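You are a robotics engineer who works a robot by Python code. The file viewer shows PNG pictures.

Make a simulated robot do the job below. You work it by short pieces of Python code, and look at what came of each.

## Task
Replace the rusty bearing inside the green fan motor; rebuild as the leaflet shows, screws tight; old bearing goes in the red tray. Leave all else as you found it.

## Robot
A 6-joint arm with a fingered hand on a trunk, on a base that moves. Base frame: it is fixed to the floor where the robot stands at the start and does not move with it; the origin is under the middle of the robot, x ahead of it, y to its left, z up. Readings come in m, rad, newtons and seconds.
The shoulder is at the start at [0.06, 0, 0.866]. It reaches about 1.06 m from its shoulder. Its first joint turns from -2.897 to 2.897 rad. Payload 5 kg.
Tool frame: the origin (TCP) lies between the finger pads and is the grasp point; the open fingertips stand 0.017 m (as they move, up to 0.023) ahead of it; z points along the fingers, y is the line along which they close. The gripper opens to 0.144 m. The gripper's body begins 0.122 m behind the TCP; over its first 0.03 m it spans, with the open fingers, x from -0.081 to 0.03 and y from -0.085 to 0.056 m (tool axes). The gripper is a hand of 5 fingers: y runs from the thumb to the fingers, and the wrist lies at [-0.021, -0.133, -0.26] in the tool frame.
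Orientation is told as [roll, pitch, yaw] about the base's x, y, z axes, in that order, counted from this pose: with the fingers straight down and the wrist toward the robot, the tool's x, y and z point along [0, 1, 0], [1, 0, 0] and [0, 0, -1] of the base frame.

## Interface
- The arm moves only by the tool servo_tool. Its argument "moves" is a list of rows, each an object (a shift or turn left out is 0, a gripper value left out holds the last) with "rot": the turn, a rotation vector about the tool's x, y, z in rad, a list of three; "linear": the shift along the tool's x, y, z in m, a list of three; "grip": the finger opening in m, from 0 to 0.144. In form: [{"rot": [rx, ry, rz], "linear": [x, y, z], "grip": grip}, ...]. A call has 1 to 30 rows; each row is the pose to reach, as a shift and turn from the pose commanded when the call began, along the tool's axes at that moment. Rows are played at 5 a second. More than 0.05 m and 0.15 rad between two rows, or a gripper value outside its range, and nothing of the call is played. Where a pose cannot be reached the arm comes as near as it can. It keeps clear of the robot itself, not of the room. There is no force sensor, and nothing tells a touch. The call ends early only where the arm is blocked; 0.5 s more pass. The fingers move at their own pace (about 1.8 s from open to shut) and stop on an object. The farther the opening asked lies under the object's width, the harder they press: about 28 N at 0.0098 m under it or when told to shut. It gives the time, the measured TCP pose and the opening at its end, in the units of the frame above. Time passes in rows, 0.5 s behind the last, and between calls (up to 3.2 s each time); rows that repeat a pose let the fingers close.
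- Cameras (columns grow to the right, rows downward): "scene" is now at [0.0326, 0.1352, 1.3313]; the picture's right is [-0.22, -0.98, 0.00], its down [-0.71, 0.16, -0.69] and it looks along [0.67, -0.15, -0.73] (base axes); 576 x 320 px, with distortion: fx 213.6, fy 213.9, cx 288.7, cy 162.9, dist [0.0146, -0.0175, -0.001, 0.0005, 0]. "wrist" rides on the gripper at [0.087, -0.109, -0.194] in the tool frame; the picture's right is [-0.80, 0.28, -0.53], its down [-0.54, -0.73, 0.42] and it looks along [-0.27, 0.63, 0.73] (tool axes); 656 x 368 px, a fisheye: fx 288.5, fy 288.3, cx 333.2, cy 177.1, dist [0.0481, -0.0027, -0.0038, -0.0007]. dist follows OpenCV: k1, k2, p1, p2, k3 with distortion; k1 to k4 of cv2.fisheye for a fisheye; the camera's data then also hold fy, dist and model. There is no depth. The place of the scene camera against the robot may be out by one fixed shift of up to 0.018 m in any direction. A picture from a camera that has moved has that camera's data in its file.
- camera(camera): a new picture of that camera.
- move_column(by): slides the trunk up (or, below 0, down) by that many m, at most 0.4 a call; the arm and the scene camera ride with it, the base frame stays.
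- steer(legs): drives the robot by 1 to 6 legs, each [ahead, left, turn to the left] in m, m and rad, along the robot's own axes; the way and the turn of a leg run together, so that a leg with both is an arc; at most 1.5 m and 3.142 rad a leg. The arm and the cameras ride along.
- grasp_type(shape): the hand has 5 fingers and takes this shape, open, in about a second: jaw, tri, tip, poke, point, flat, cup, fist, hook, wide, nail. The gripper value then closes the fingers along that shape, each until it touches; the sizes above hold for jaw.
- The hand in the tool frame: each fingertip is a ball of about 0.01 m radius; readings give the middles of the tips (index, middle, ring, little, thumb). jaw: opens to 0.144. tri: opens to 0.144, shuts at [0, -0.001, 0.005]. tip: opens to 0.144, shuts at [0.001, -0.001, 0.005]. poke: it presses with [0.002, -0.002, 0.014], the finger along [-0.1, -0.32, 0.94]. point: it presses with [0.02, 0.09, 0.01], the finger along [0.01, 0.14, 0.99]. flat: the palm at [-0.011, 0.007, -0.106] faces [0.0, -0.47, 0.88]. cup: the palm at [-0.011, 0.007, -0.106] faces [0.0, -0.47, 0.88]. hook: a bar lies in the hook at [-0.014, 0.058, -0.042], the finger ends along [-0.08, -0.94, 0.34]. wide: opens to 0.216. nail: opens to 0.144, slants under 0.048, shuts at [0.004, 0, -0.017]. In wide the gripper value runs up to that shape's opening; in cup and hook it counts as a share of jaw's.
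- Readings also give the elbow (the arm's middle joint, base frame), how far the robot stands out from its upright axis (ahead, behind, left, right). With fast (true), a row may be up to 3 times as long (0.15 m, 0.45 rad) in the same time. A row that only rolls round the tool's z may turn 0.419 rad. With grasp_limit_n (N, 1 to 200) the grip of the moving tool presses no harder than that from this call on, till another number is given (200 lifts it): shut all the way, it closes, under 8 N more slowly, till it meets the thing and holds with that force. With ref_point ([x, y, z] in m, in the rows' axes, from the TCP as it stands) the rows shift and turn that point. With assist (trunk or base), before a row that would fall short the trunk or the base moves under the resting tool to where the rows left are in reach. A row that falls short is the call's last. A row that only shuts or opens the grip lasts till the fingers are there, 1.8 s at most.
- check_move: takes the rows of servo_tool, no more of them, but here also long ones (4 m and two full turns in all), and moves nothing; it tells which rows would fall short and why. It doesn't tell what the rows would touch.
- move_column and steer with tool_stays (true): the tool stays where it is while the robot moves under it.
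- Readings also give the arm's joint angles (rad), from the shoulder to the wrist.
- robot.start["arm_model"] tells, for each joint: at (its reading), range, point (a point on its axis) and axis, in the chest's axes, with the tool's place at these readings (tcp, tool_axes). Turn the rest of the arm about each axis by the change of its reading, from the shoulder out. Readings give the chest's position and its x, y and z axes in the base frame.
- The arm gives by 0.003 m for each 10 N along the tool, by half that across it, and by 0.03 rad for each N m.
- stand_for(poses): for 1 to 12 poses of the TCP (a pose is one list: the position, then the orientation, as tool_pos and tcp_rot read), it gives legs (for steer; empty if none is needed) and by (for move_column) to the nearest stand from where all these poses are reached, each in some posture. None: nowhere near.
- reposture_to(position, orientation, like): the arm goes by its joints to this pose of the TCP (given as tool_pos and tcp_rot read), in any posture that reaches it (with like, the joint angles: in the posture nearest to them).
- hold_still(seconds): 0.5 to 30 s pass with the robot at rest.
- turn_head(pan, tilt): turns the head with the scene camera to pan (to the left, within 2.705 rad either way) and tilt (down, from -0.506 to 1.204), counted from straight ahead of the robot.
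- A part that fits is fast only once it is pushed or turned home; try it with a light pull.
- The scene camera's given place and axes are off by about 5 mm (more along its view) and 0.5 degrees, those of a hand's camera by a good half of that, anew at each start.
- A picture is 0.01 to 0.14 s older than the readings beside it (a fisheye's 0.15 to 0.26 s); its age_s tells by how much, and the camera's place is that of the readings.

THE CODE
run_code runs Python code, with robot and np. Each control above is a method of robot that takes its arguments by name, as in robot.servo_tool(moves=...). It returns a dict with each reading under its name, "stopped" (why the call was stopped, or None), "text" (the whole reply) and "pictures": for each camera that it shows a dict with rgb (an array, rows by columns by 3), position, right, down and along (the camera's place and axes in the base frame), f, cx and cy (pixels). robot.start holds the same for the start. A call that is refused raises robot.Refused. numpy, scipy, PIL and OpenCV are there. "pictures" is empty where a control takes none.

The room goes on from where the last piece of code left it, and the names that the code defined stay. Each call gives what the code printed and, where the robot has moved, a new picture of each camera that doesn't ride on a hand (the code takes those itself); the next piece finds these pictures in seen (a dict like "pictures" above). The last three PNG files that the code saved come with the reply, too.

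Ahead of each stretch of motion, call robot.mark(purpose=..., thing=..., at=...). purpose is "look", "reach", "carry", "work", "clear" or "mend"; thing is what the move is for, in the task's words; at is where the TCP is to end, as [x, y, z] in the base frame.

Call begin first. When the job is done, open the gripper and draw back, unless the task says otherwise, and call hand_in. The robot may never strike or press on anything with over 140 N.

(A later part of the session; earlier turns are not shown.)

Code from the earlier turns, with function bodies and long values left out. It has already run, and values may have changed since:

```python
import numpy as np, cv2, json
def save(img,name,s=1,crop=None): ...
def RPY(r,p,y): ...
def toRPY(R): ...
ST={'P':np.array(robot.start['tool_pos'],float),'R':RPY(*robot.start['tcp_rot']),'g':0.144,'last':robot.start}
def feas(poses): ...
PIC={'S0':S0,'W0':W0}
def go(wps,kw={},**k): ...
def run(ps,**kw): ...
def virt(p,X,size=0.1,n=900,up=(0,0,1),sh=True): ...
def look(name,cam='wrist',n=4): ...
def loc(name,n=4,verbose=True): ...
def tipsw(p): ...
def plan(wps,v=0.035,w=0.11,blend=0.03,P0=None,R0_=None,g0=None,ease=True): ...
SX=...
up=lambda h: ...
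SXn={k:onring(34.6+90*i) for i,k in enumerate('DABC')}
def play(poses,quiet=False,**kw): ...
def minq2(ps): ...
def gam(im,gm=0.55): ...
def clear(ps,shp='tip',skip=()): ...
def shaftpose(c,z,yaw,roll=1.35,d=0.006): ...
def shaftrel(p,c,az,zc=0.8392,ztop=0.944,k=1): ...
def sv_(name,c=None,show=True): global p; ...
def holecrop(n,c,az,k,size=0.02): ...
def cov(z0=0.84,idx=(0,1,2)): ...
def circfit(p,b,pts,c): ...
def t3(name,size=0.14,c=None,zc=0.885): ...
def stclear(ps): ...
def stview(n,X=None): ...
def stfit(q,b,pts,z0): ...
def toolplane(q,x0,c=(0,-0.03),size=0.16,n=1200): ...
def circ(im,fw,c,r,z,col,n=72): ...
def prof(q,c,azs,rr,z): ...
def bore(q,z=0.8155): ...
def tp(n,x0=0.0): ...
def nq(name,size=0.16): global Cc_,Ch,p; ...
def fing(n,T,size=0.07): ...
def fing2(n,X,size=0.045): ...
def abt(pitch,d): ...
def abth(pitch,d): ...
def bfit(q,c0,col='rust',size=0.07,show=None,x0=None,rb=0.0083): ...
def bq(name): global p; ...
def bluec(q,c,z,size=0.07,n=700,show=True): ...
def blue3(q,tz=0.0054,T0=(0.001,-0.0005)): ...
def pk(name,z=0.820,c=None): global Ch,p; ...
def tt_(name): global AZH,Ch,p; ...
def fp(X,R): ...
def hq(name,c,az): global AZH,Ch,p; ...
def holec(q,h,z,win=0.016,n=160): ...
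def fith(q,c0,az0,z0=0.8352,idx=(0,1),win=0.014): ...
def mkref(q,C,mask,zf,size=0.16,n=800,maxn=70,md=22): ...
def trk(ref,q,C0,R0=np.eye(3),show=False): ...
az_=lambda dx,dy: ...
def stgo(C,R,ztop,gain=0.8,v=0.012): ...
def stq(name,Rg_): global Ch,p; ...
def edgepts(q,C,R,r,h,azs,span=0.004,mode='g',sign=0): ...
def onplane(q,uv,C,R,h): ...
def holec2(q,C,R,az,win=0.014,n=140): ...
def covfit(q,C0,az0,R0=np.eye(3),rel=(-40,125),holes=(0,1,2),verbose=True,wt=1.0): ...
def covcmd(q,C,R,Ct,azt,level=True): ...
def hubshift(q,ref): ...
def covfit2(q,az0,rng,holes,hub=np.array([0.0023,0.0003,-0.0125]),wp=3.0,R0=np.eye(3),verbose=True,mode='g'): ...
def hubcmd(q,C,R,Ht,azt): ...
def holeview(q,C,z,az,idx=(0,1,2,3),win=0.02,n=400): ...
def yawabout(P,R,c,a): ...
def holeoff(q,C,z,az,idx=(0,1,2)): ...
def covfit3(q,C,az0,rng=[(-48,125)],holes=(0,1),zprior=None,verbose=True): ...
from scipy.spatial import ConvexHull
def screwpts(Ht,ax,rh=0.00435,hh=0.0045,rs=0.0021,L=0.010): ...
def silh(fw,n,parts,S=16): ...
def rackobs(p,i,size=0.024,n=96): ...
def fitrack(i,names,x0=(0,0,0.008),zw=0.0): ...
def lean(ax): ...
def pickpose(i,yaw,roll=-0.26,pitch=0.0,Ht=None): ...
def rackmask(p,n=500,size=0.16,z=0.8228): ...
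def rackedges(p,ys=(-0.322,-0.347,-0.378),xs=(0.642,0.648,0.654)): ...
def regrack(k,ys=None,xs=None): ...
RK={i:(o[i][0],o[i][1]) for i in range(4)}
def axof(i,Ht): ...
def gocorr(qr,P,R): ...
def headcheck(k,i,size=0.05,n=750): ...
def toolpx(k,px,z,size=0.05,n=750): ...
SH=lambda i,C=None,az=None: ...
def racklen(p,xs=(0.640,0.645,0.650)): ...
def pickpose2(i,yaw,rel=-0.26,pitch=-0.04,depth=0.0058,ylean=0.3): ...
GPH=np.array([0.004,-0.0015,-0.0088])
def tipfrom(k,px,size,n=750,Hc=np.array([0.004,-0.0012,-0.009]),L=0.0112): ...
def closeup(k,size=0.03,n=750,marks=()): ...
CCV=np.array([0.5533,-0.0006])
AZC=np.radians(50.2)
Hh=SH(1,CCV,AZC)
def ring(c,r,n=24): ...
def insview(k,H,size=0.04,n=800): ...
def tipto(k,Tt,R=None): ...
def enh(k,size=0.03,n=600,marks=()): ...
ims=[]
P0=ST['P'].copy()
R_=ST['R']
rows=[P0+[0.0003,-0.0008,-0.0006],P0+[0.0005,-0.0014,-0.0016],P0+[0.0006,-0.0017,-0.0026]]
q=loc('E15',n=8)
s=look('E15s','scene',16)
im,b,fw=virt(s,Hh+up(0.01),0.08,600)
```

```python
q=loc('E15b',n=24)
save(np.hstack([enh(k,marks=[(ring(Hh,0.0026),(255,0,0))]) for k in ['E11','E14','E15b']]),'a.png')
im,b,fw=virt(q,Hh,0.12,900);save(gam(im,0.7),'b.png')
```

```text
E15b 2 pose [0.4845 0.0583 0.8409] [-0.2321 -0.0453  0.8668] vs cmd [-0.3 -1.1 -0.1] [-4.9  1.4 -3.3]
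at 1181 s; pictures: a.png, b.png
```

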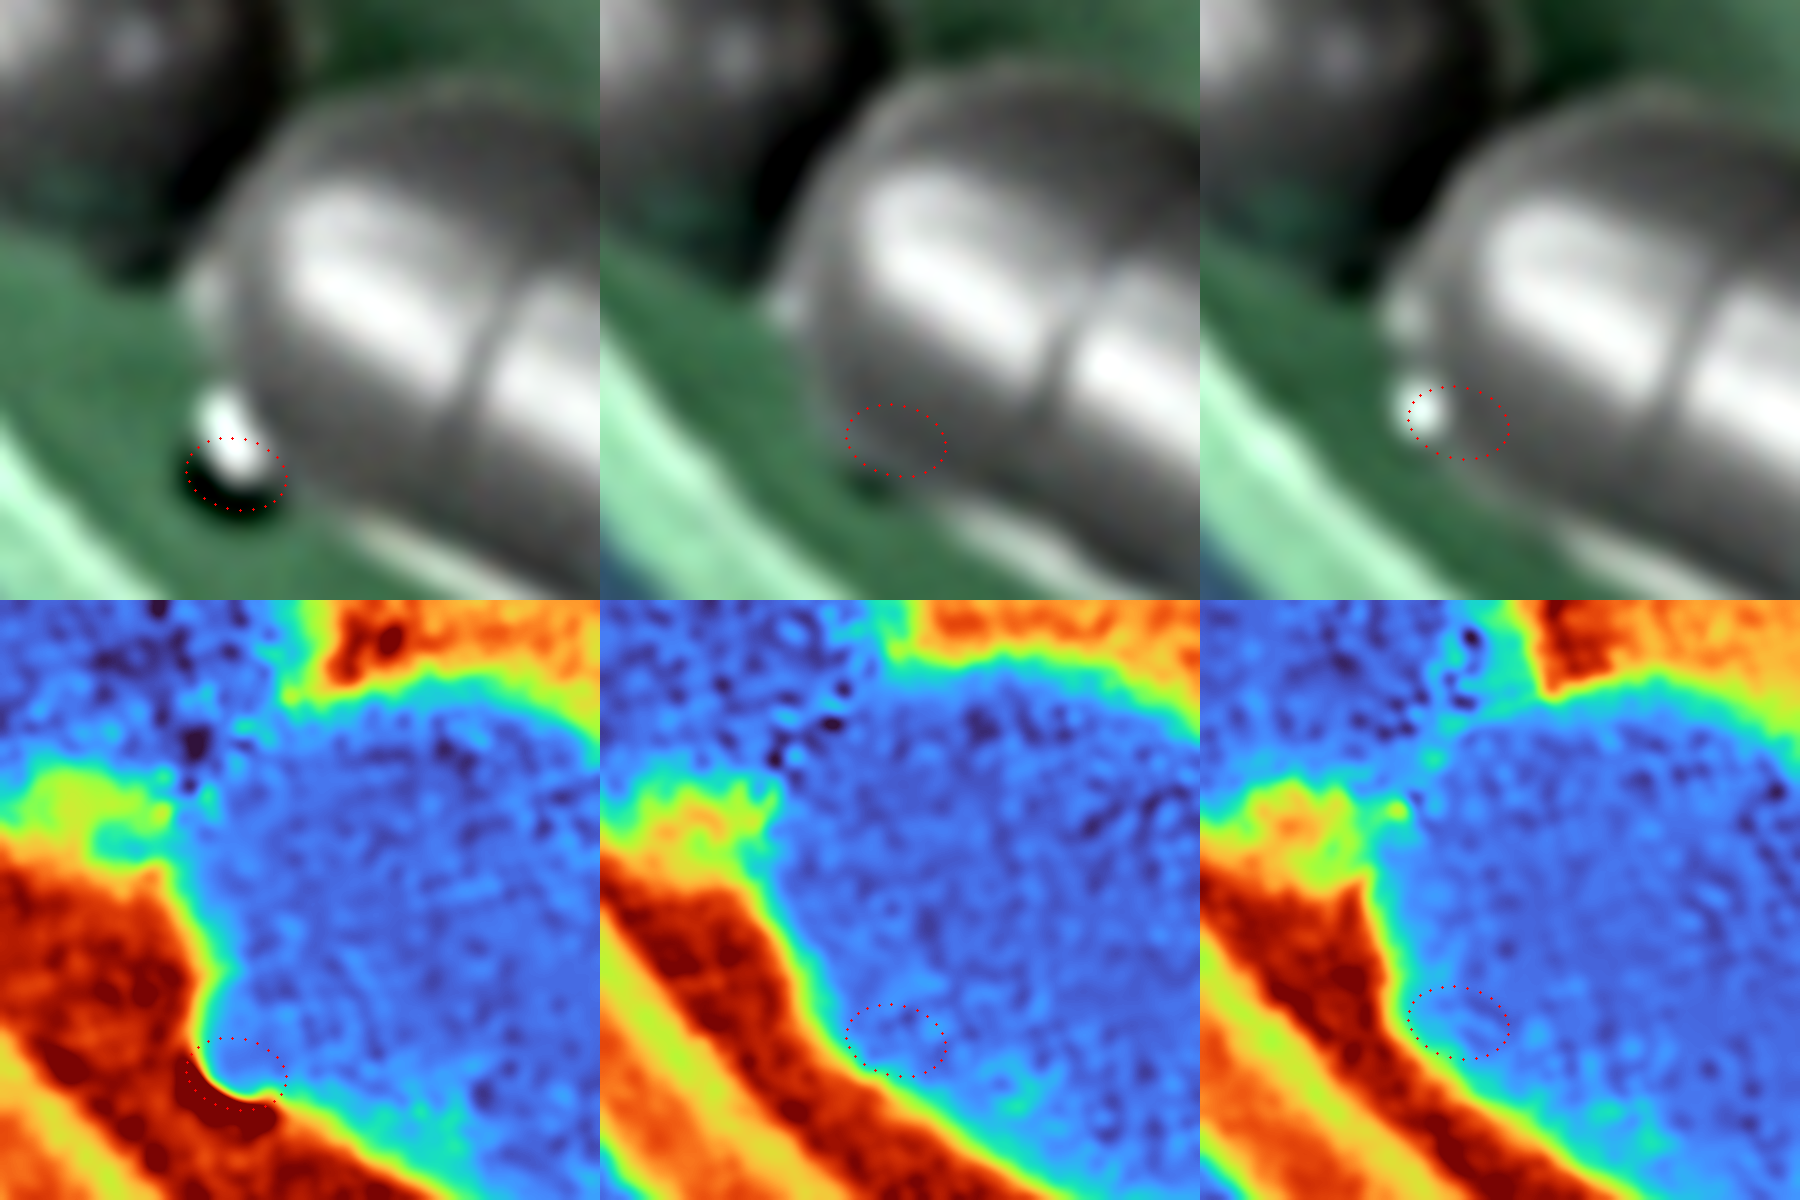

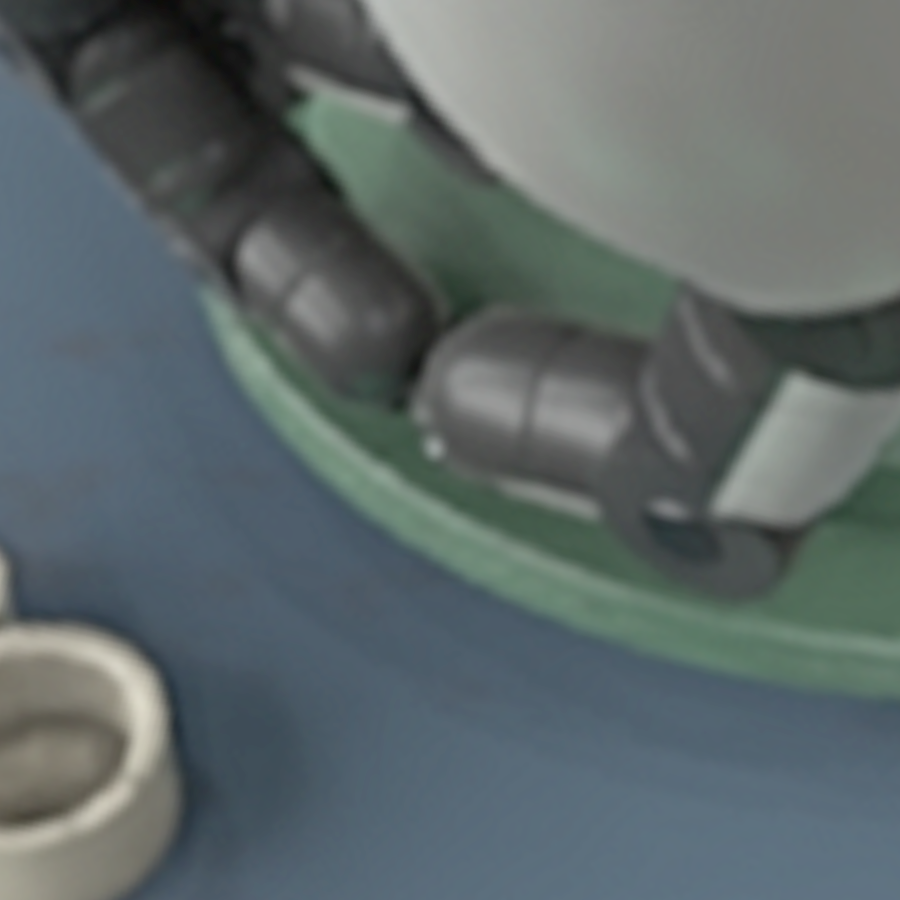

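```python
P0=ST['P'].copy();R_=ST['R'];et=np.array([0.645,0.764,0])
rows=[P0+et*0.0005+up(-0.001),P0+et*0.0009+up(-0.002),P0+et*0.0009+up(-0.003)]
r=play([(p,R_,None) for p in rows])
q=loc('E16',n=8);print(np.round(q['tips'][[0,4]]*1000,1),np.round(q['raw'][0],4))
s=look('E16s','scene',16);im,b,fw=virt(s,Hh+up(0.01),0.08,600)
save(np.hstack([enh('E16',marks=[(ring(Hh,0.0026),(255,0,0))])[:600],gam(im,0.7)]),'a.png')
```

```text
t 1181.9 pos [0.4848, 0.0594, 0.8393] rot [-0.233, -0.044, 0.867] w 0.002 | err mm [-0.6 -0.7  1.3] mrad [-7.  2. -3.] stopped None
E16 2 pose [0.4853 0.0589 0.8393] [-0.2332 -0.0449  0.8662] vs cmd [-0.1 -1.2  1.3] [-6.   0.8 -4. ]
[[  5.    9.1 -15.4]
 [  2.7 -13.8 -16.5]] [0.4857 0.0585 0.8392]
at 1182 s; pictures: scene, a.png
```

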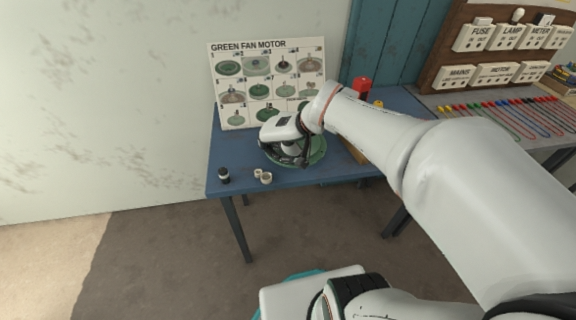

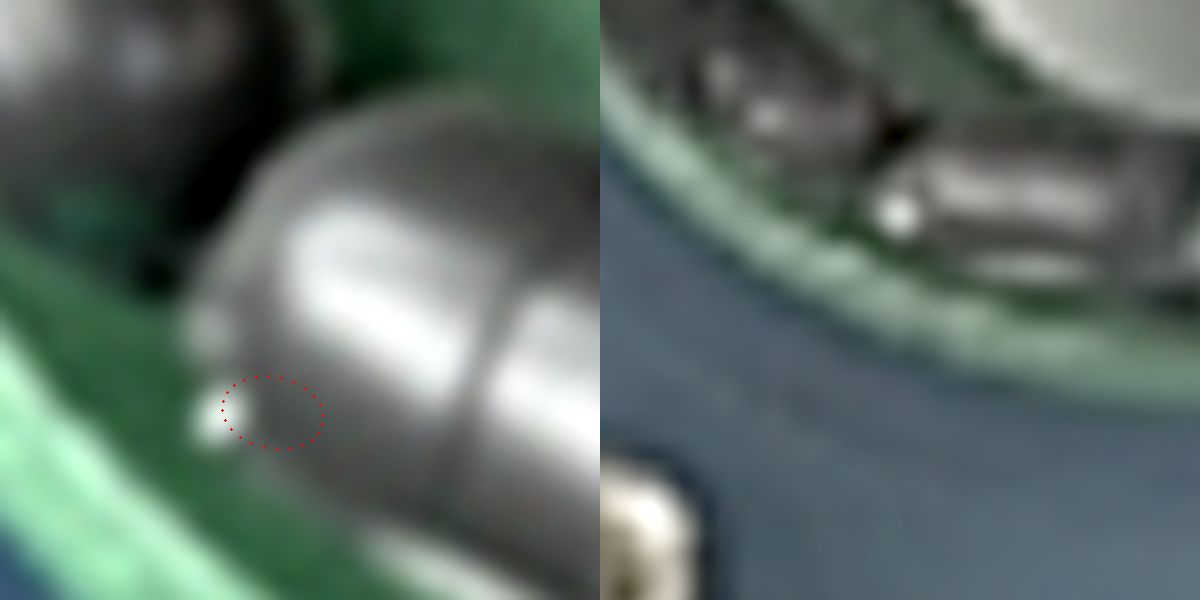

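```python
P0=ST['P'].copy();R_=ST['R']
robot.mark(purpose='clear',thing='screw (in the top cover)',at=[float(v) for v in P0+up(0.03)])
r=play([(P0+up(0.001),R_,0.006),(P0+up(0.0015),R_,0.012),(P0+up(0.004),R_,0.014),(P0+up(0.012),R_,0.014),(P0+up(0.022),R_,0.014),(P0+up(0.026),R_,0.014)])
q=loc('E17',n=8);print(np.round(q['tips'][[0,4]]*1000,1))
s=look('E17s','scene',16);im2,b,fw=virt(s,Hh+up(0.01),0.08,700)
def screwview(k,H,ztop=0.846,size=0.03,n=700):
    im,b,fw=virt(PIC[k],np.r_[H[:2],0.843],size,n);im=gam(im,0.7).copy();hd,sh=screwpts(np.r_[H[:2],ztop],np.array([0,0,-1.]),hh=0.004,L=max(ztop-0.004-0.8395,1e-4))
    for P in (hd,sh):
        u=fw(P);cv2.polylines(im,[np.round(u[ConvexHull(u).vertices]).astype(np.int32)],True,(255,0,0),1)
    return im
save(np.hstack([screwview('E17',Hh),gam(im2,0.7)]),'a.png')
```

```text
t 1184.1 pos [0.4842, 0.0598, 0.863] rot [-0.231, -0.044, 0.867] w 0.0145 | err mm [-1.2 -0.3 -1. ] mrad [-5.  3. -3.] stopped None
E17 3 pose [0.4851 0.0591 0.8636] [-0.2318 -0.0466  0.8658] vs cmd [-0.3 -1.  -0.4] [-3.7  0.8 -4.3]
[[  3.3  18.3 -16.1]
 [  2.4 -19.1 -18. ]]
at 1184 s; pictures: scene, a.png
```

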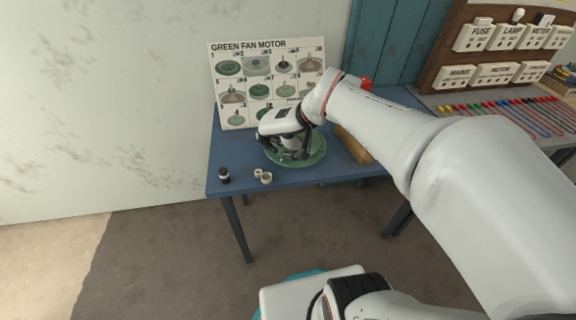

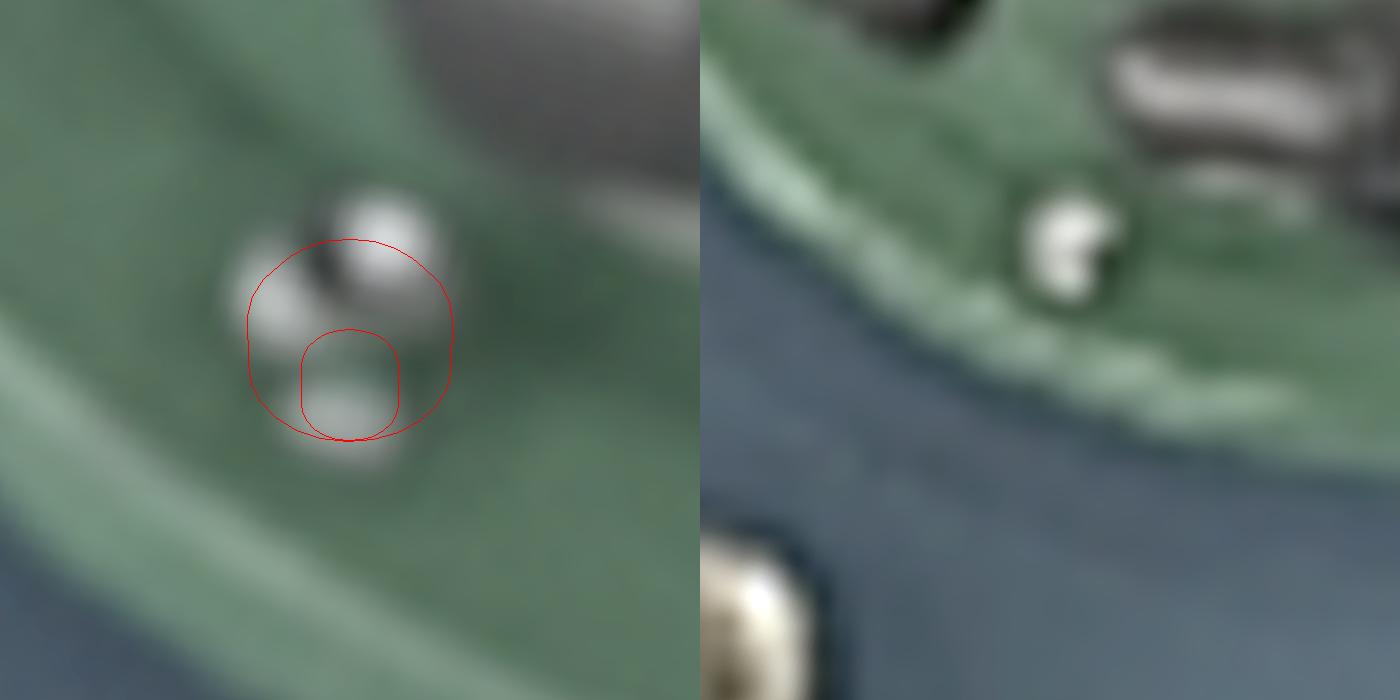

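```python
print(SX,SXn)
ims=[]
for k,H in [('D2',None),('D5',None),('D8',None),('D9',None),('C2',None),('E17',Hh)]:
    p=PIC[k]
    if H is None:
        H=np.array([0.6262,0.0608,0.84]) if k[0]=='D' else np.array([0.6056,-0.066,0.84])
    d=np.r_[H[:2],0.843]-p['position'];print(k,np.round(p['cmd'][0],4),'view from vertical',np.degrees(np.arctan2(np.hypot(*d[:2]),-d[2])).round(1))
    ims.append(screwview(k,H,n=500))
save(np.vstack([np.hstack(ims[:3]),np.hstack(ims[3:])]),'a.png')
```

```text
{'A': array([0.485 , 0.0441, 0.8435]), 'B': array([ 0.4631, -0.0914,  0.8435]), 'C': array([ 0.5986, -0.1131,  0.8435]), 'D': array([0.6206, 0.0224, 0.8435]), 'H': array([ 0.5808, -0.2158,  0.8718])} {'D': array([0.6215, 0.0208, 0.8465]), 'A': array([0.4863, 0.0456, 0.8465]), 'B': array([ 0.4615, -0.0896,  0.8465]), 'C': array([ 0.5967, -0.1144,  0.8465])}
D2 [0.6314 0.0649 0.8415] view from vertical 49.3
D5 [0.6297 0.0652 0.8758] view from vertical 43.8
D8 [0.6303 0.0641 0.8591] view from vertical 44.4
D9 [0.6308 0.0647 0.8337] view from vertical 48.5
C2 [ 0.6067 -0.0687  0.844 ] view from vertical 34.7
E17 [0.4854 0.0601 0.864 ] view from vertical 42.3
at 1184 s; pictures: a.png
```

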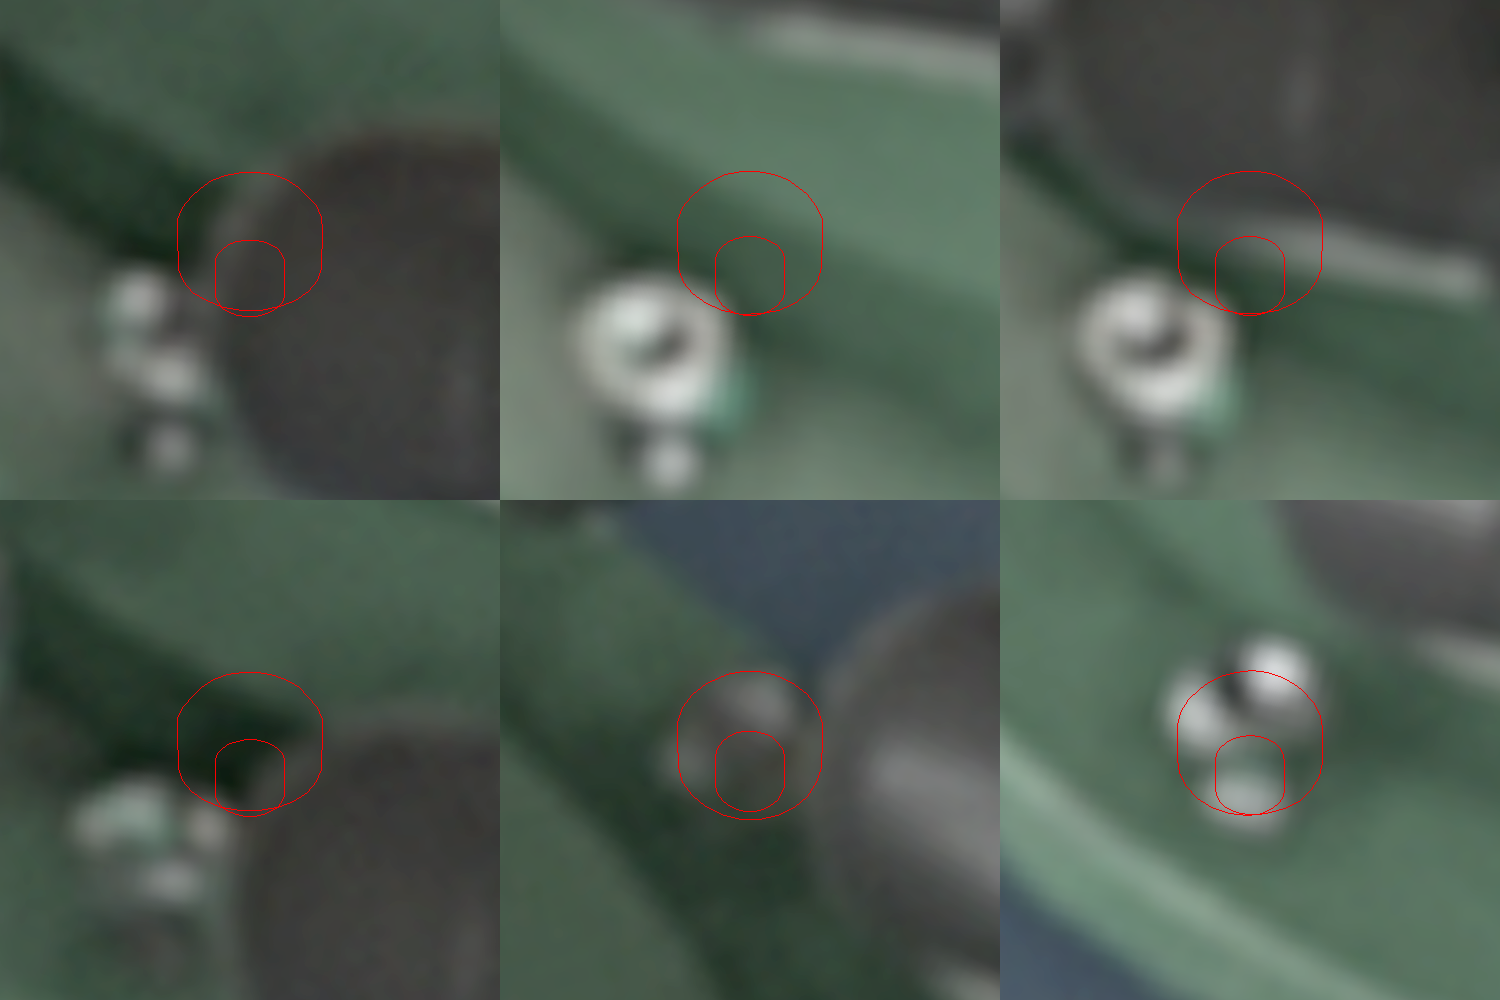

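```python
def torackpath(i,yaw,rel,pre,g=0.013,h=0.022):
    Pp,Rp=pickpose2(i,yaw,rel=rel)
    wps=pre+[((0.68,-0.25,1.045),RPY(-0.15,-0.04,yaw),g),((0.672,min(Pp[1]-0.005,-0.36),0.935),Rp,g),(Pp+up(h),Rp,g,0.025)]
    ps=plan(wps,v=0.042,w=0.12,blend=0.04);print(len(ps),np.round(Pp,4),np.round(toRPY(Rp),2),feas(ps)[:2],minq2(ps));clear(ps,skip=('dome','flange'))
    return ps,Pp,Rp
pre=[(ST['P']+[0.003,0.006,0.03],None,None,0.03),((0.545,0.075,0.975),RPY(-0.16,-0.05,0.87)),((0.645,-0.08,1.045),RPY(-0.15,-0.05,0.85))]
ps,Pp,Rp=torackpath(1,0.8,-0.32,pre)
clear([(Pp,Rp,0.013)])
```

```text
22 [ 0.6587 -0.3661  0.8217] [-0.36 -0.04  0.8 ] (np.float64(9.92065911749333e-06), np.float64(0.05241250067815316)) -0.3973247268129747
shaft 22 mm@4 [0, -18, 4]; table 28 mm@21 [0, -17, 4]; red 30 mm@10 [0, -42, -17]; leaf 35 mm@0 [-21, -133, -260]
table 6 mm@0 [0, -17, 4]; leaf 35 mm@0 [-21, -133, -260]
at 1184 s; pictures: none, as the robot has not moved
```

```python
robot.mark(purpose='reach',thing='screw (in the screw rack)',at=[float(v) for v in Pp])
r=run(ps);q=loc('F1',n=8);print(rackedges(q));print(regrack('F1'))
def rackview(k,i,size=0.06,n=750):
    p=PIC[k];im,b,fw=virt(p,RK[i][0],size,n);im=gam(im,0.6).copy();ax=axof(i,RK[i][0]);hd,sh=screwpts(RK[i][0],ax,L=0.0035)
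    for P in (hd,sh):
        u=fw(P);cv2.polylines(im,[np.round(u[ConvexHull(u).vertices]).astype(np.int32)],True,(255,0,0),1)
    return im
save(rackview('F1r',1),'a.png')
```

```text
t 1189.6 pos [0.657, -0.3663, 0.8436] rot [-0.36, -0.039, 0.797] w 0.0142 | err mm [-1.7 -0.2 -0.1] mrad [ 1.  2. -3.] stopped None
F1 7 pose [ 0.6555 -0.3683  0.8435] [-0.359  -0.0395  0.7971] vs cmd [-3.2 -2.3 -0.1] [ 1.6  2.4 -2.8]
(array([-0.0006, -0.0009, -0.0044]), array([-0.0004, -0.0005, -0.0006]))
[-0.0013 -0.0005  0.    ]
at 1190 s; pictures: scene, a.png
```

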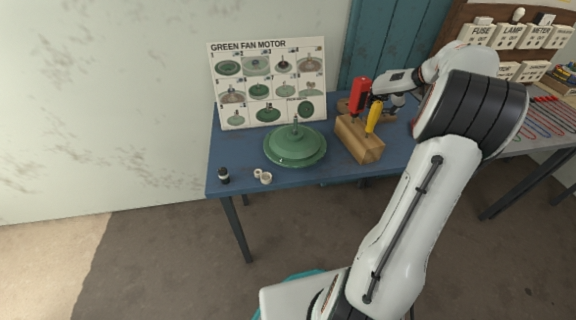

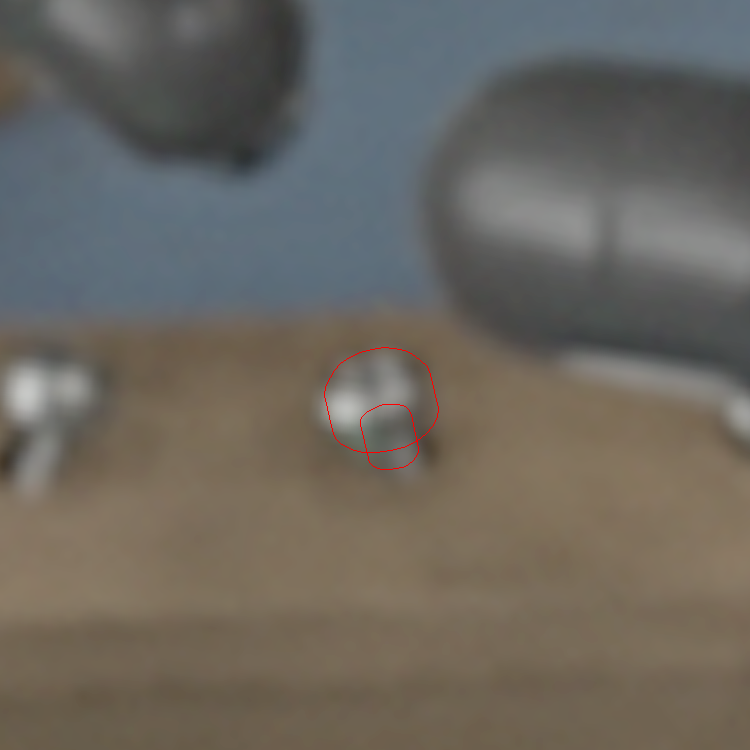

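```python
RK[1]=(RK[1][0]+[0,0.0004,0],None);Pp,Rp=pickpose2(1,0.8,rel=-0.32)
qr=PIC['F1r'];e=qr['cmd'][0]-qr['pose'][0];Pc=Pp+np.r_[0.7*e[:2],-0.0003]
r=go([(Pc+up(0.01),Rp,None,0.01),(Pc,Rp,None,0.006)],blend=0.004)
q=loc('F2');print(rackedges(q,ys=(-0.320,-0.39,-0.42)));print(regrack('F2',ys=(-0.320,-0.40,-0.42)),np.round(q['tips'][[0,4]]*1000,1),np.round(tipsw(q)[[0,4]],4));save(headcheck('F2r',1),'a.png')
```

```text
t 1190.9 pos [0.6581, -0.3646, 0.8211] rot [-0.385, -0.039, 0.799] w 0.0142 | err mm [-1.9  0.1 -0.5] mrad [ 2.  4. -1.] stopped None
F2 6 pose [ 0.6579 -0.3667  0.8215] [-0.3867 -0.0396  0.7988] vs cmd [-2.2 -2.  -0.1] [ 1.4  2.  -1.1]
(array([-0.0009,  0.0036,  0.0004]), array([-0.0006, -0.0006, -0.0005]))
[-0.     -0.0006  0.    ] [[  3.3  18.3 -16.1]
 [  2.5 -18.1 -18. ]] [[ 0.6637 -0.3476  0.8359]
 [ 0.6383 -0.3737  0.8366]]
model head centre in tool [ 3.5  0.4 -8.3] axis [ 0.3  -0.27  0.91]
at 1191 s; pictures: scene, a.png
```

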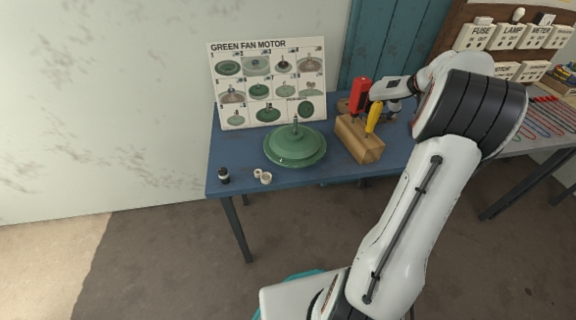

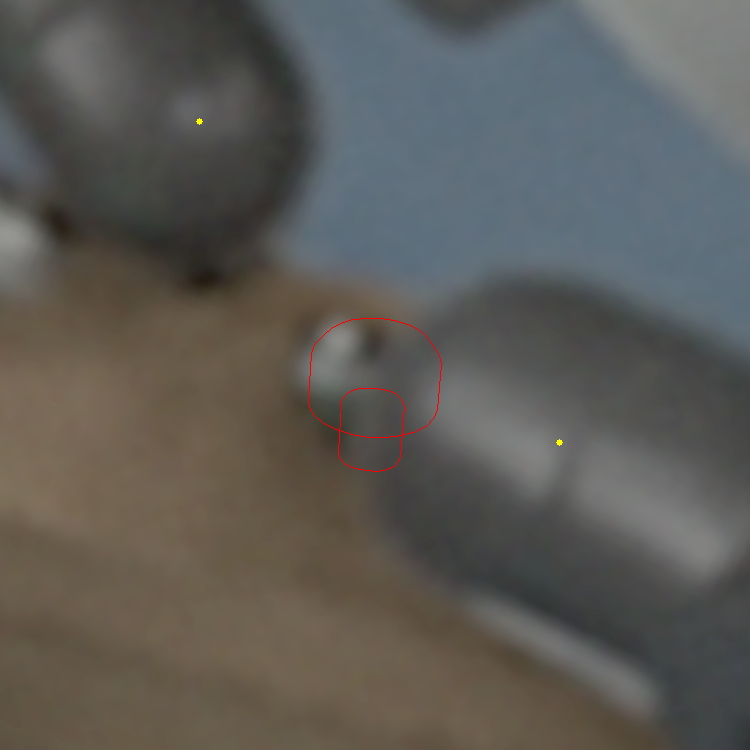

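```python
P0=ST['P']+up(-0.0007)
r=play([(P0,ST['R'],0.013)]+[(P0,ST['R'],0.0)]*3,grasp_limit_n=5);print(np.round(np.array(r['fingertips'])[[0,4]]*1000,1))
robot.mark(purpose='carry',thing='screw (to the top cover)',at=[float(v) for v in SH(3)])
r=play([(P0+up(d),ST['R'],None) for d in (0.002,0.006,0.012,0.02,0.025)])
q=loc('F3',n=8);print(np.round(q['tips'][[0,4]]*1000,1));save(np.hstack([closeup('F3',0.07),closeup('F3',0.03)]),'a.png')
```

```text
t 1192.6 pos [0.6578, -0.3643, 0.821] rot [-0.385, -0.039, 0.799] w 0.0017 | err mm [-2.2  0.4  0.1] mrad [ 2.  4. -1.] stopped None
[[  5.3   9.1 -17.6]
 [  3.3 -11.5 -18.8]]
t 1194.0 pos [0.659, -0.3643, 0.8466] rot [-0.385, -0.039, 0.799] w 0.0 | err mm [-1.   0.4  0.7] mrad [ 2.  4. -1.] stopped None
F3 8 pose [ 0.6575 -0.3647  0.8439] [-0.3833 -0.0368  0.7972] vs cmd [-2.5  0.  -2.1] [ 1.8  6.4 -2.5]
[[  5.2   8.  -17.3]
 [  3.2 -10.2 -18.9]]
at 1194 s; pictures: scene, a.png
```

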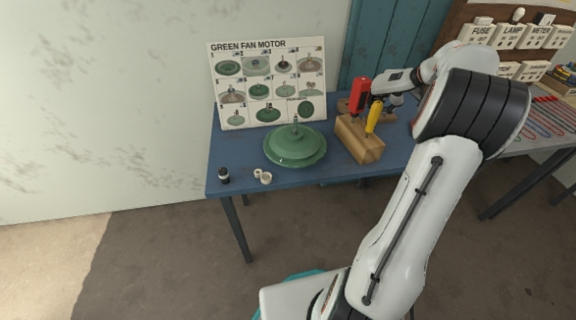

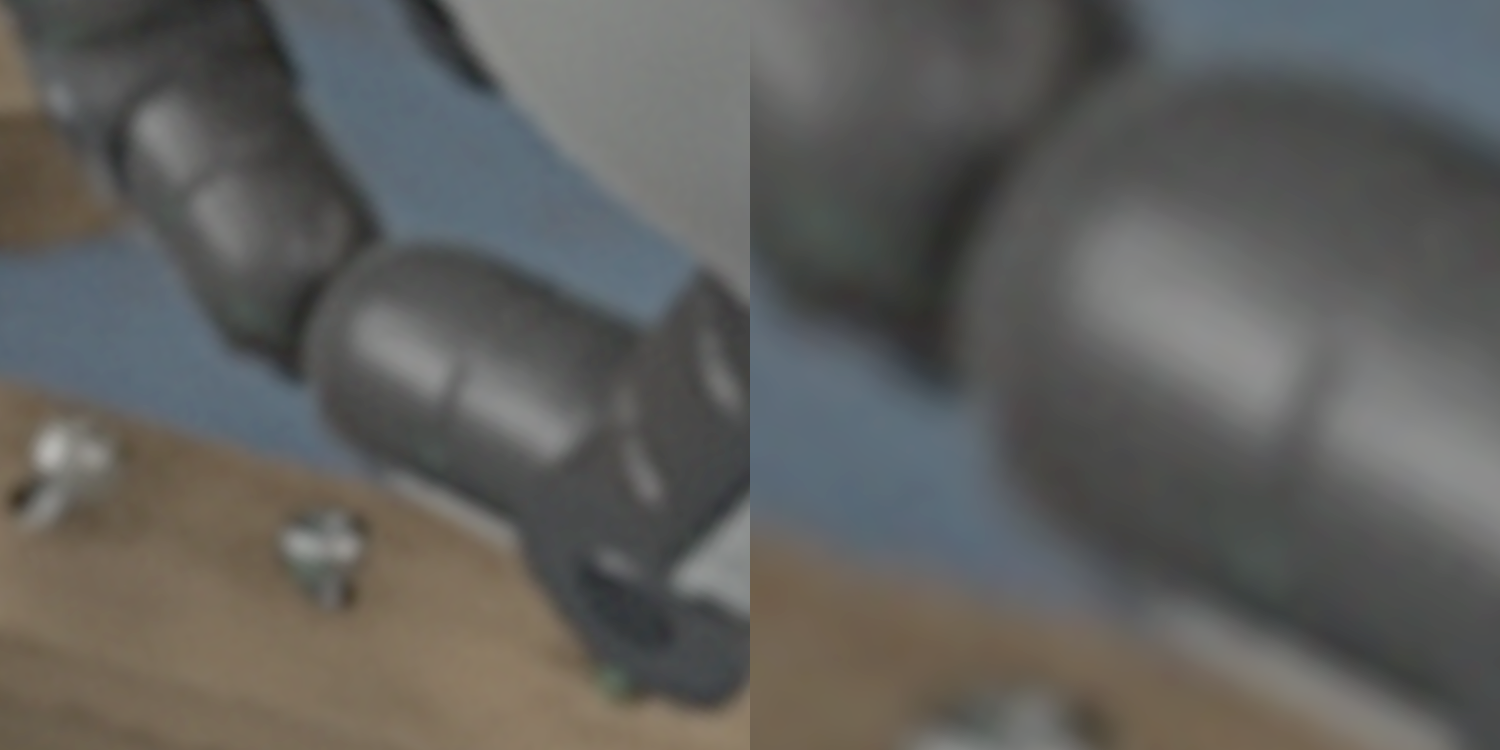

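```python
robot.mark(purpose='mend',thing='screw (in the screw rack)',at=[float(v) for v in Pp])
print(regrack('F3',ys=(-0.320,-0.335,-0.35)));a=rackview('F3r',1)
Pc2=Pc+np.array([0.0003,0.0004,-0.0028])
r=go([(Pc2+up(0.012),Rp,0.013,0.01),(Pc2,Rp,0.013,0.006)],blend=0.004)
q=loc('F4');print(np.round(q['tips'][[0,4]]*1000,1),np.round(tipsw(q)[[0,4]],4),np.round(q['raw'][0],4),np.round(PIC['F2']['raw'][0],4));save(np.hstack([a,headcheck('F4',1)]),'a.png')
```

```text
[-0.0006 -0.0002  0.    ]
t 1195.3 pos [0.6582, -0.3636, 0.8208] rot [-0.385, -0.041, 0.799] w 0.0128 | err mm [-2.1  0.7  2. ] mrad [ 4.  2. -1.] stopped None
F4 7 pose [ 0.6581 -0.3649  0.8205] [-0.384  -0.0391  0.7991] vs cmd [-2.2 -0.6  1.7] [ 2.9  4.3 -0.7]
[[  4.3  17.1 -16.3]
 [  3.6 -17.3 -18. ]] [[ 0.6624 -0.3459  0.8347]
 [ 0.6384 -0.3706  0.8352]] [ 0.6599 -0.3635  0.8203] [ 0.6595 -0.3662  0.8209]
model head centre in tool [ 2.5 -0.6 -9. ] axis [ 0.3  -0.27  0.92]
at 1195 s; pictures: scene, a.png
```

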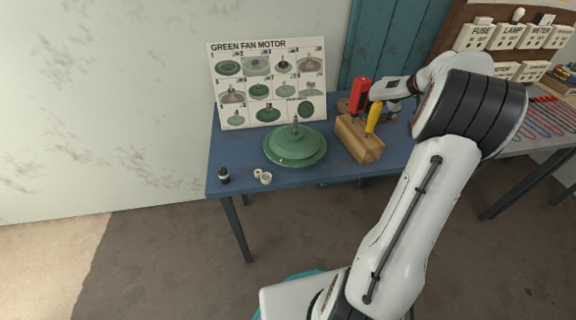

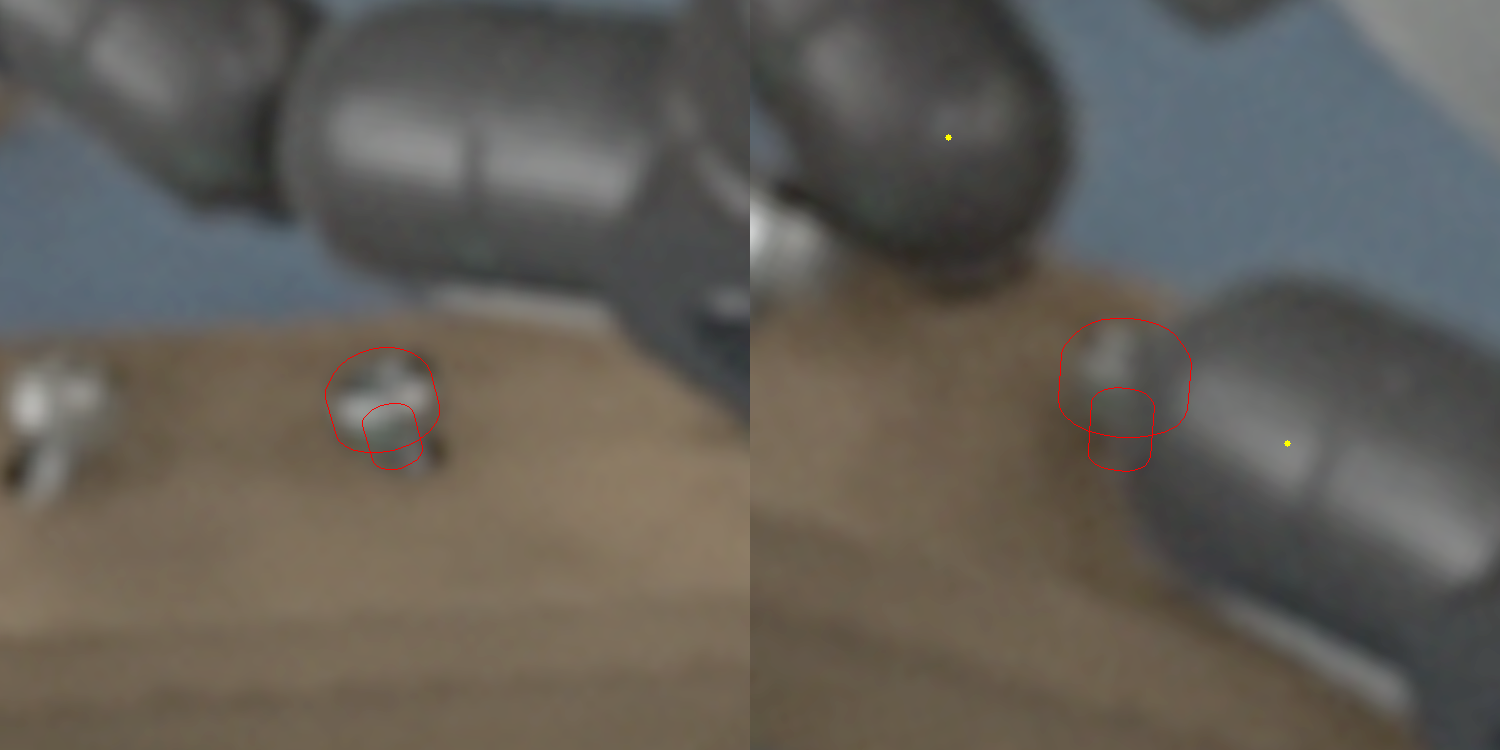

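```python
P0=ST['P']+up(0.0006)
r=play([(P0,ST['R'],0.0)]*3,grasp_limit_n=5);print(np.round(np.array(r['fingertips'])[[0,4]]*1000,1))
q=loc('F5',n=8);save(np.hstack([closeup('F5',0.07),closeup('F5',0.03)]),'a.png')
```

```text
t 1196.4 pos [0.6577, -0.364, 0.8211] rot [-0.385, -0.039, 0.799] w 0.0018 | err mm [-2.6  0.3  1.7] mrad [ 2.  4. -1.] stopped None
[[  4.6  10.3 -15.9]
 [  2.7 -14.5 -16.7]]
F5 7 pose [ 0.6579 -0.3646  0.8211] [-0.3836 -0.0389  0.7979] vs cmd [-2.4 -0.3  1.7] [ 3.1  4.7 -1.9]
at 1196 s; pictures: scene, a.png
```

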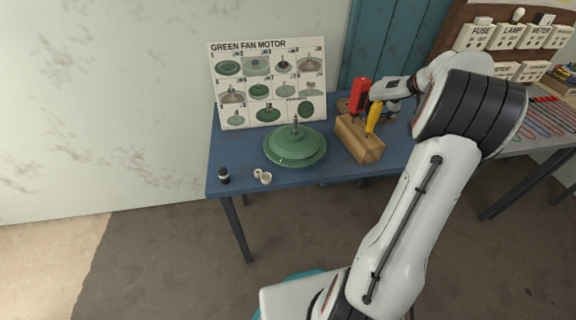

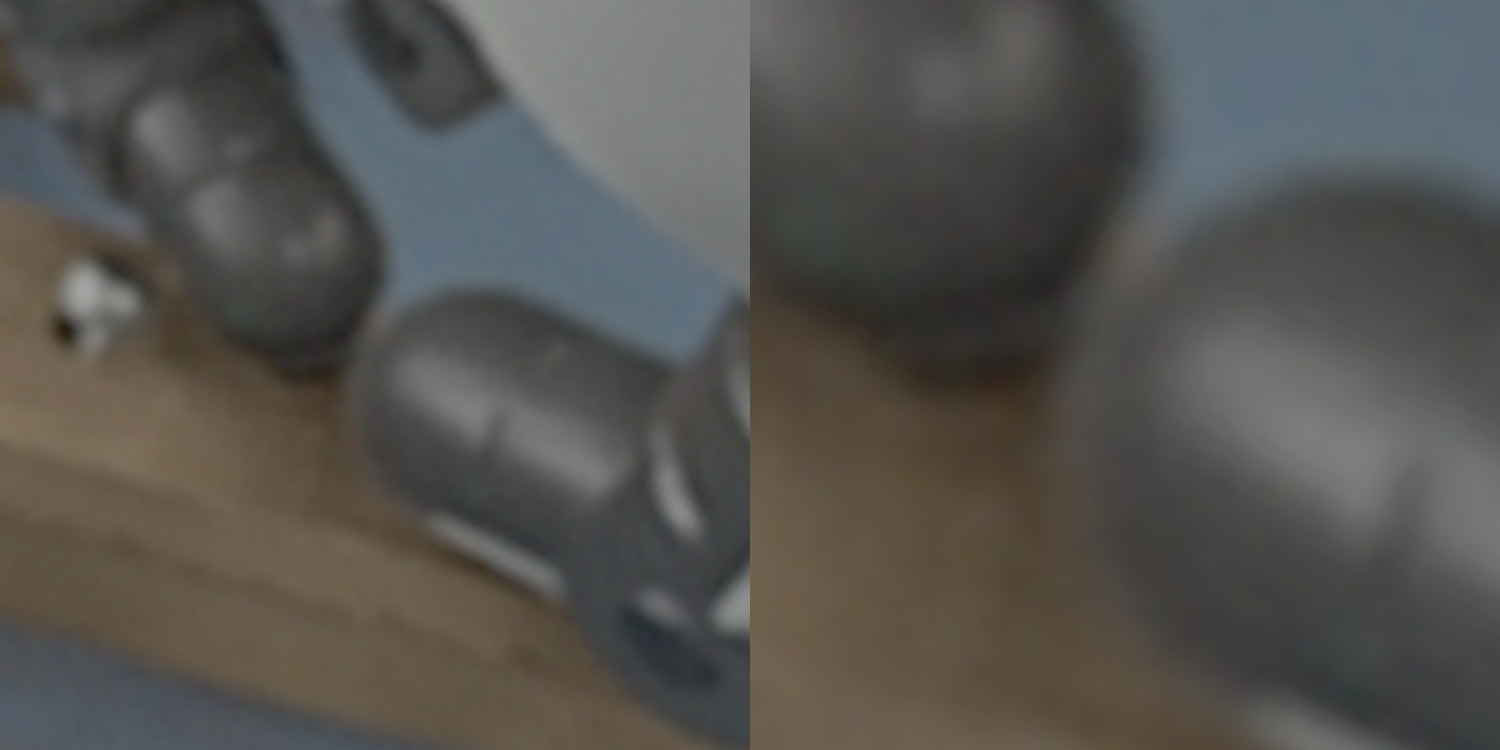

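```python
robot.mark(purpose='carry',thing='screw (to the top cover)',at=[float(v) for v in SH(3)])
r=play([(P0+up(d),ST['R'],None) for d in (0.003,0.007,0.013,0.021,0.026)])
q=loc('F6',n=8);print(np.round(q['tips'][[0,4]]*1000,1));save(np.hstack([closeup('F6',0.07),closeup('F6',0.03)]),'a.png')
```

```text
t 1197.8 pos [0.6595, -0.3656, 0.8466] rot [-0.385, -0.039, 0.799] w 0.001 | err mm [-0.8 -1.3  1.2] mrad [ 2.  4. -1.] stopped None
F6 8 pose [ 0.6576 -0.3658  0.8431] [-0.3834 -0.0367  0.7972] vs cmd [-2.8 -1.6 -2.3] [ 1.6  6.4 -2.5]
[[  4.7  10.6 -14.9]
 [  3.7 -13.3 -17.9]]
at 1198 s; pictures: scene, a.png
```

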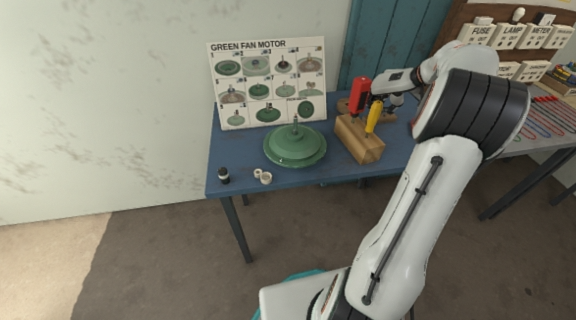

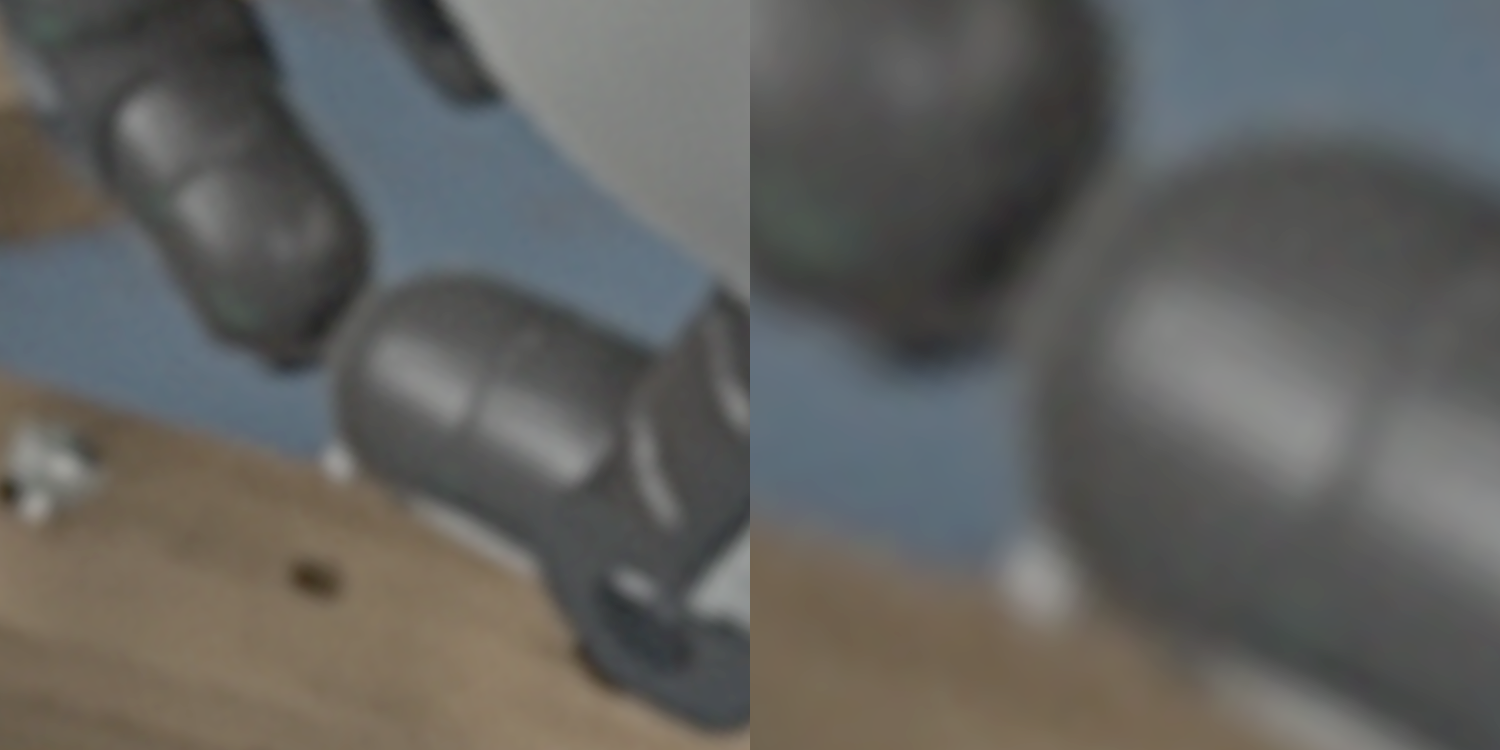

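```python
TS=np.array([0.0077,-0.0007,0.0035]);Ri=RPY(-0.16,-0.04,0.87)
Hh=SH(3,CCV,AZC-np.radians(0.2));Ph=Hh+up(0.007)-Ri@TS;print(Hh)
wps=[((0.672,-0.36,0.93),None),((0.68,-0.25,1.045),RPY(-0.25,-0.04,0.84)),((0.675,-0.10,1.03),Ri),((Ph[0]+0.01,Ph[1],0.92),Ri),(Ph+up(0.025),Ri,None,0.03),(Ph,Ri,None,0.012)]
ps=plan(wps,v=0.04,w=0.12,blend=0.04);print(len(ps),feas(ps)[:2],minq2(ps));clear(ps,skip=('dome','flange'));clear([(Ph-up(0.013),Ri,0.0)],skip=('dome','flange'))
```

```text
[ 0.6276 -0.063   0.8395]
19 (np.float64(8.443932507585637e-06), np.float64(0.0660177850631686)) 0.14269747490884135
table 36 mm@18 [0, -10, 4]; red 10 mm@18 [-21, -95, -200]; leaf 35 mm@0 [-21, -133, -260]
table 23 mm@0 [0, -10, 4]; red 6 mm@0 [-21, -95, -200]
at 1198 s; pictures: none, as the robot has not moved
```

```python
Ri=RPY(-0.17,0.05,0.83);Ph=Hh+up(0.007)-Ri@TS
wps=[((0.672,-0.36,0.93),None),((0.68,-0.25,1.045),RPY(-0.25,0,0.82)),((0.675,-0.10,1.03),Ri),((Ph[0]+0.01,Ph[1],0.92),Ri),(Ph+up(0.025),Ri,None,0.03),(Ph,Ri,None,0.012)]
ps=plan(wps,v=0.04,w=0.12,blend=0.04);clear(ps,skip=('dome','flange'));clear([(Ph-up(0.013),Ri,0.0)],skip=('dome','flange'))
r=run(ps);q=loc('F7',n=12);print(np.round(q['tips'][[0,4]]*1000,1))
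save(np.hstack([insview('F7',Hh,0.03,750),closeup('F7',0.03)]),'a.png');save(gam(q['rgb'],0.7),'b.png',2)
```

```text
table 36 mm@18 [0, 10, 5]; red 28 mm@18 [-21, -95, -200]; leaf 35 mm@0 [-21, -133, -260]
table 23 mm@0 [0, 10, 5]; red 24 mm@0 [-21, -95, -200]
t 1202.3 pos [0.6301, -0.0666, 0.8505] rot [-0.171, 0.053, 0.831] w 0.0005 | err mm [-3.3  0.4 -0.7] mrad [-3.  1.  1.] stopped None
F7 18 pose [ 0.6327 -0.0666  0.8516] [-0.1703  0.0523  0.8303] vs cmd [-0.7  0.4  0.4] [-1.9  1.3  0.3]
[[  4.7  10.6 -14.9]
 [  3.2 -13.3 -16.9]]
tip-hole mm [-0.74  0.35  7.39]
at 1202 s; pictures: scene, a.png, b.png
```

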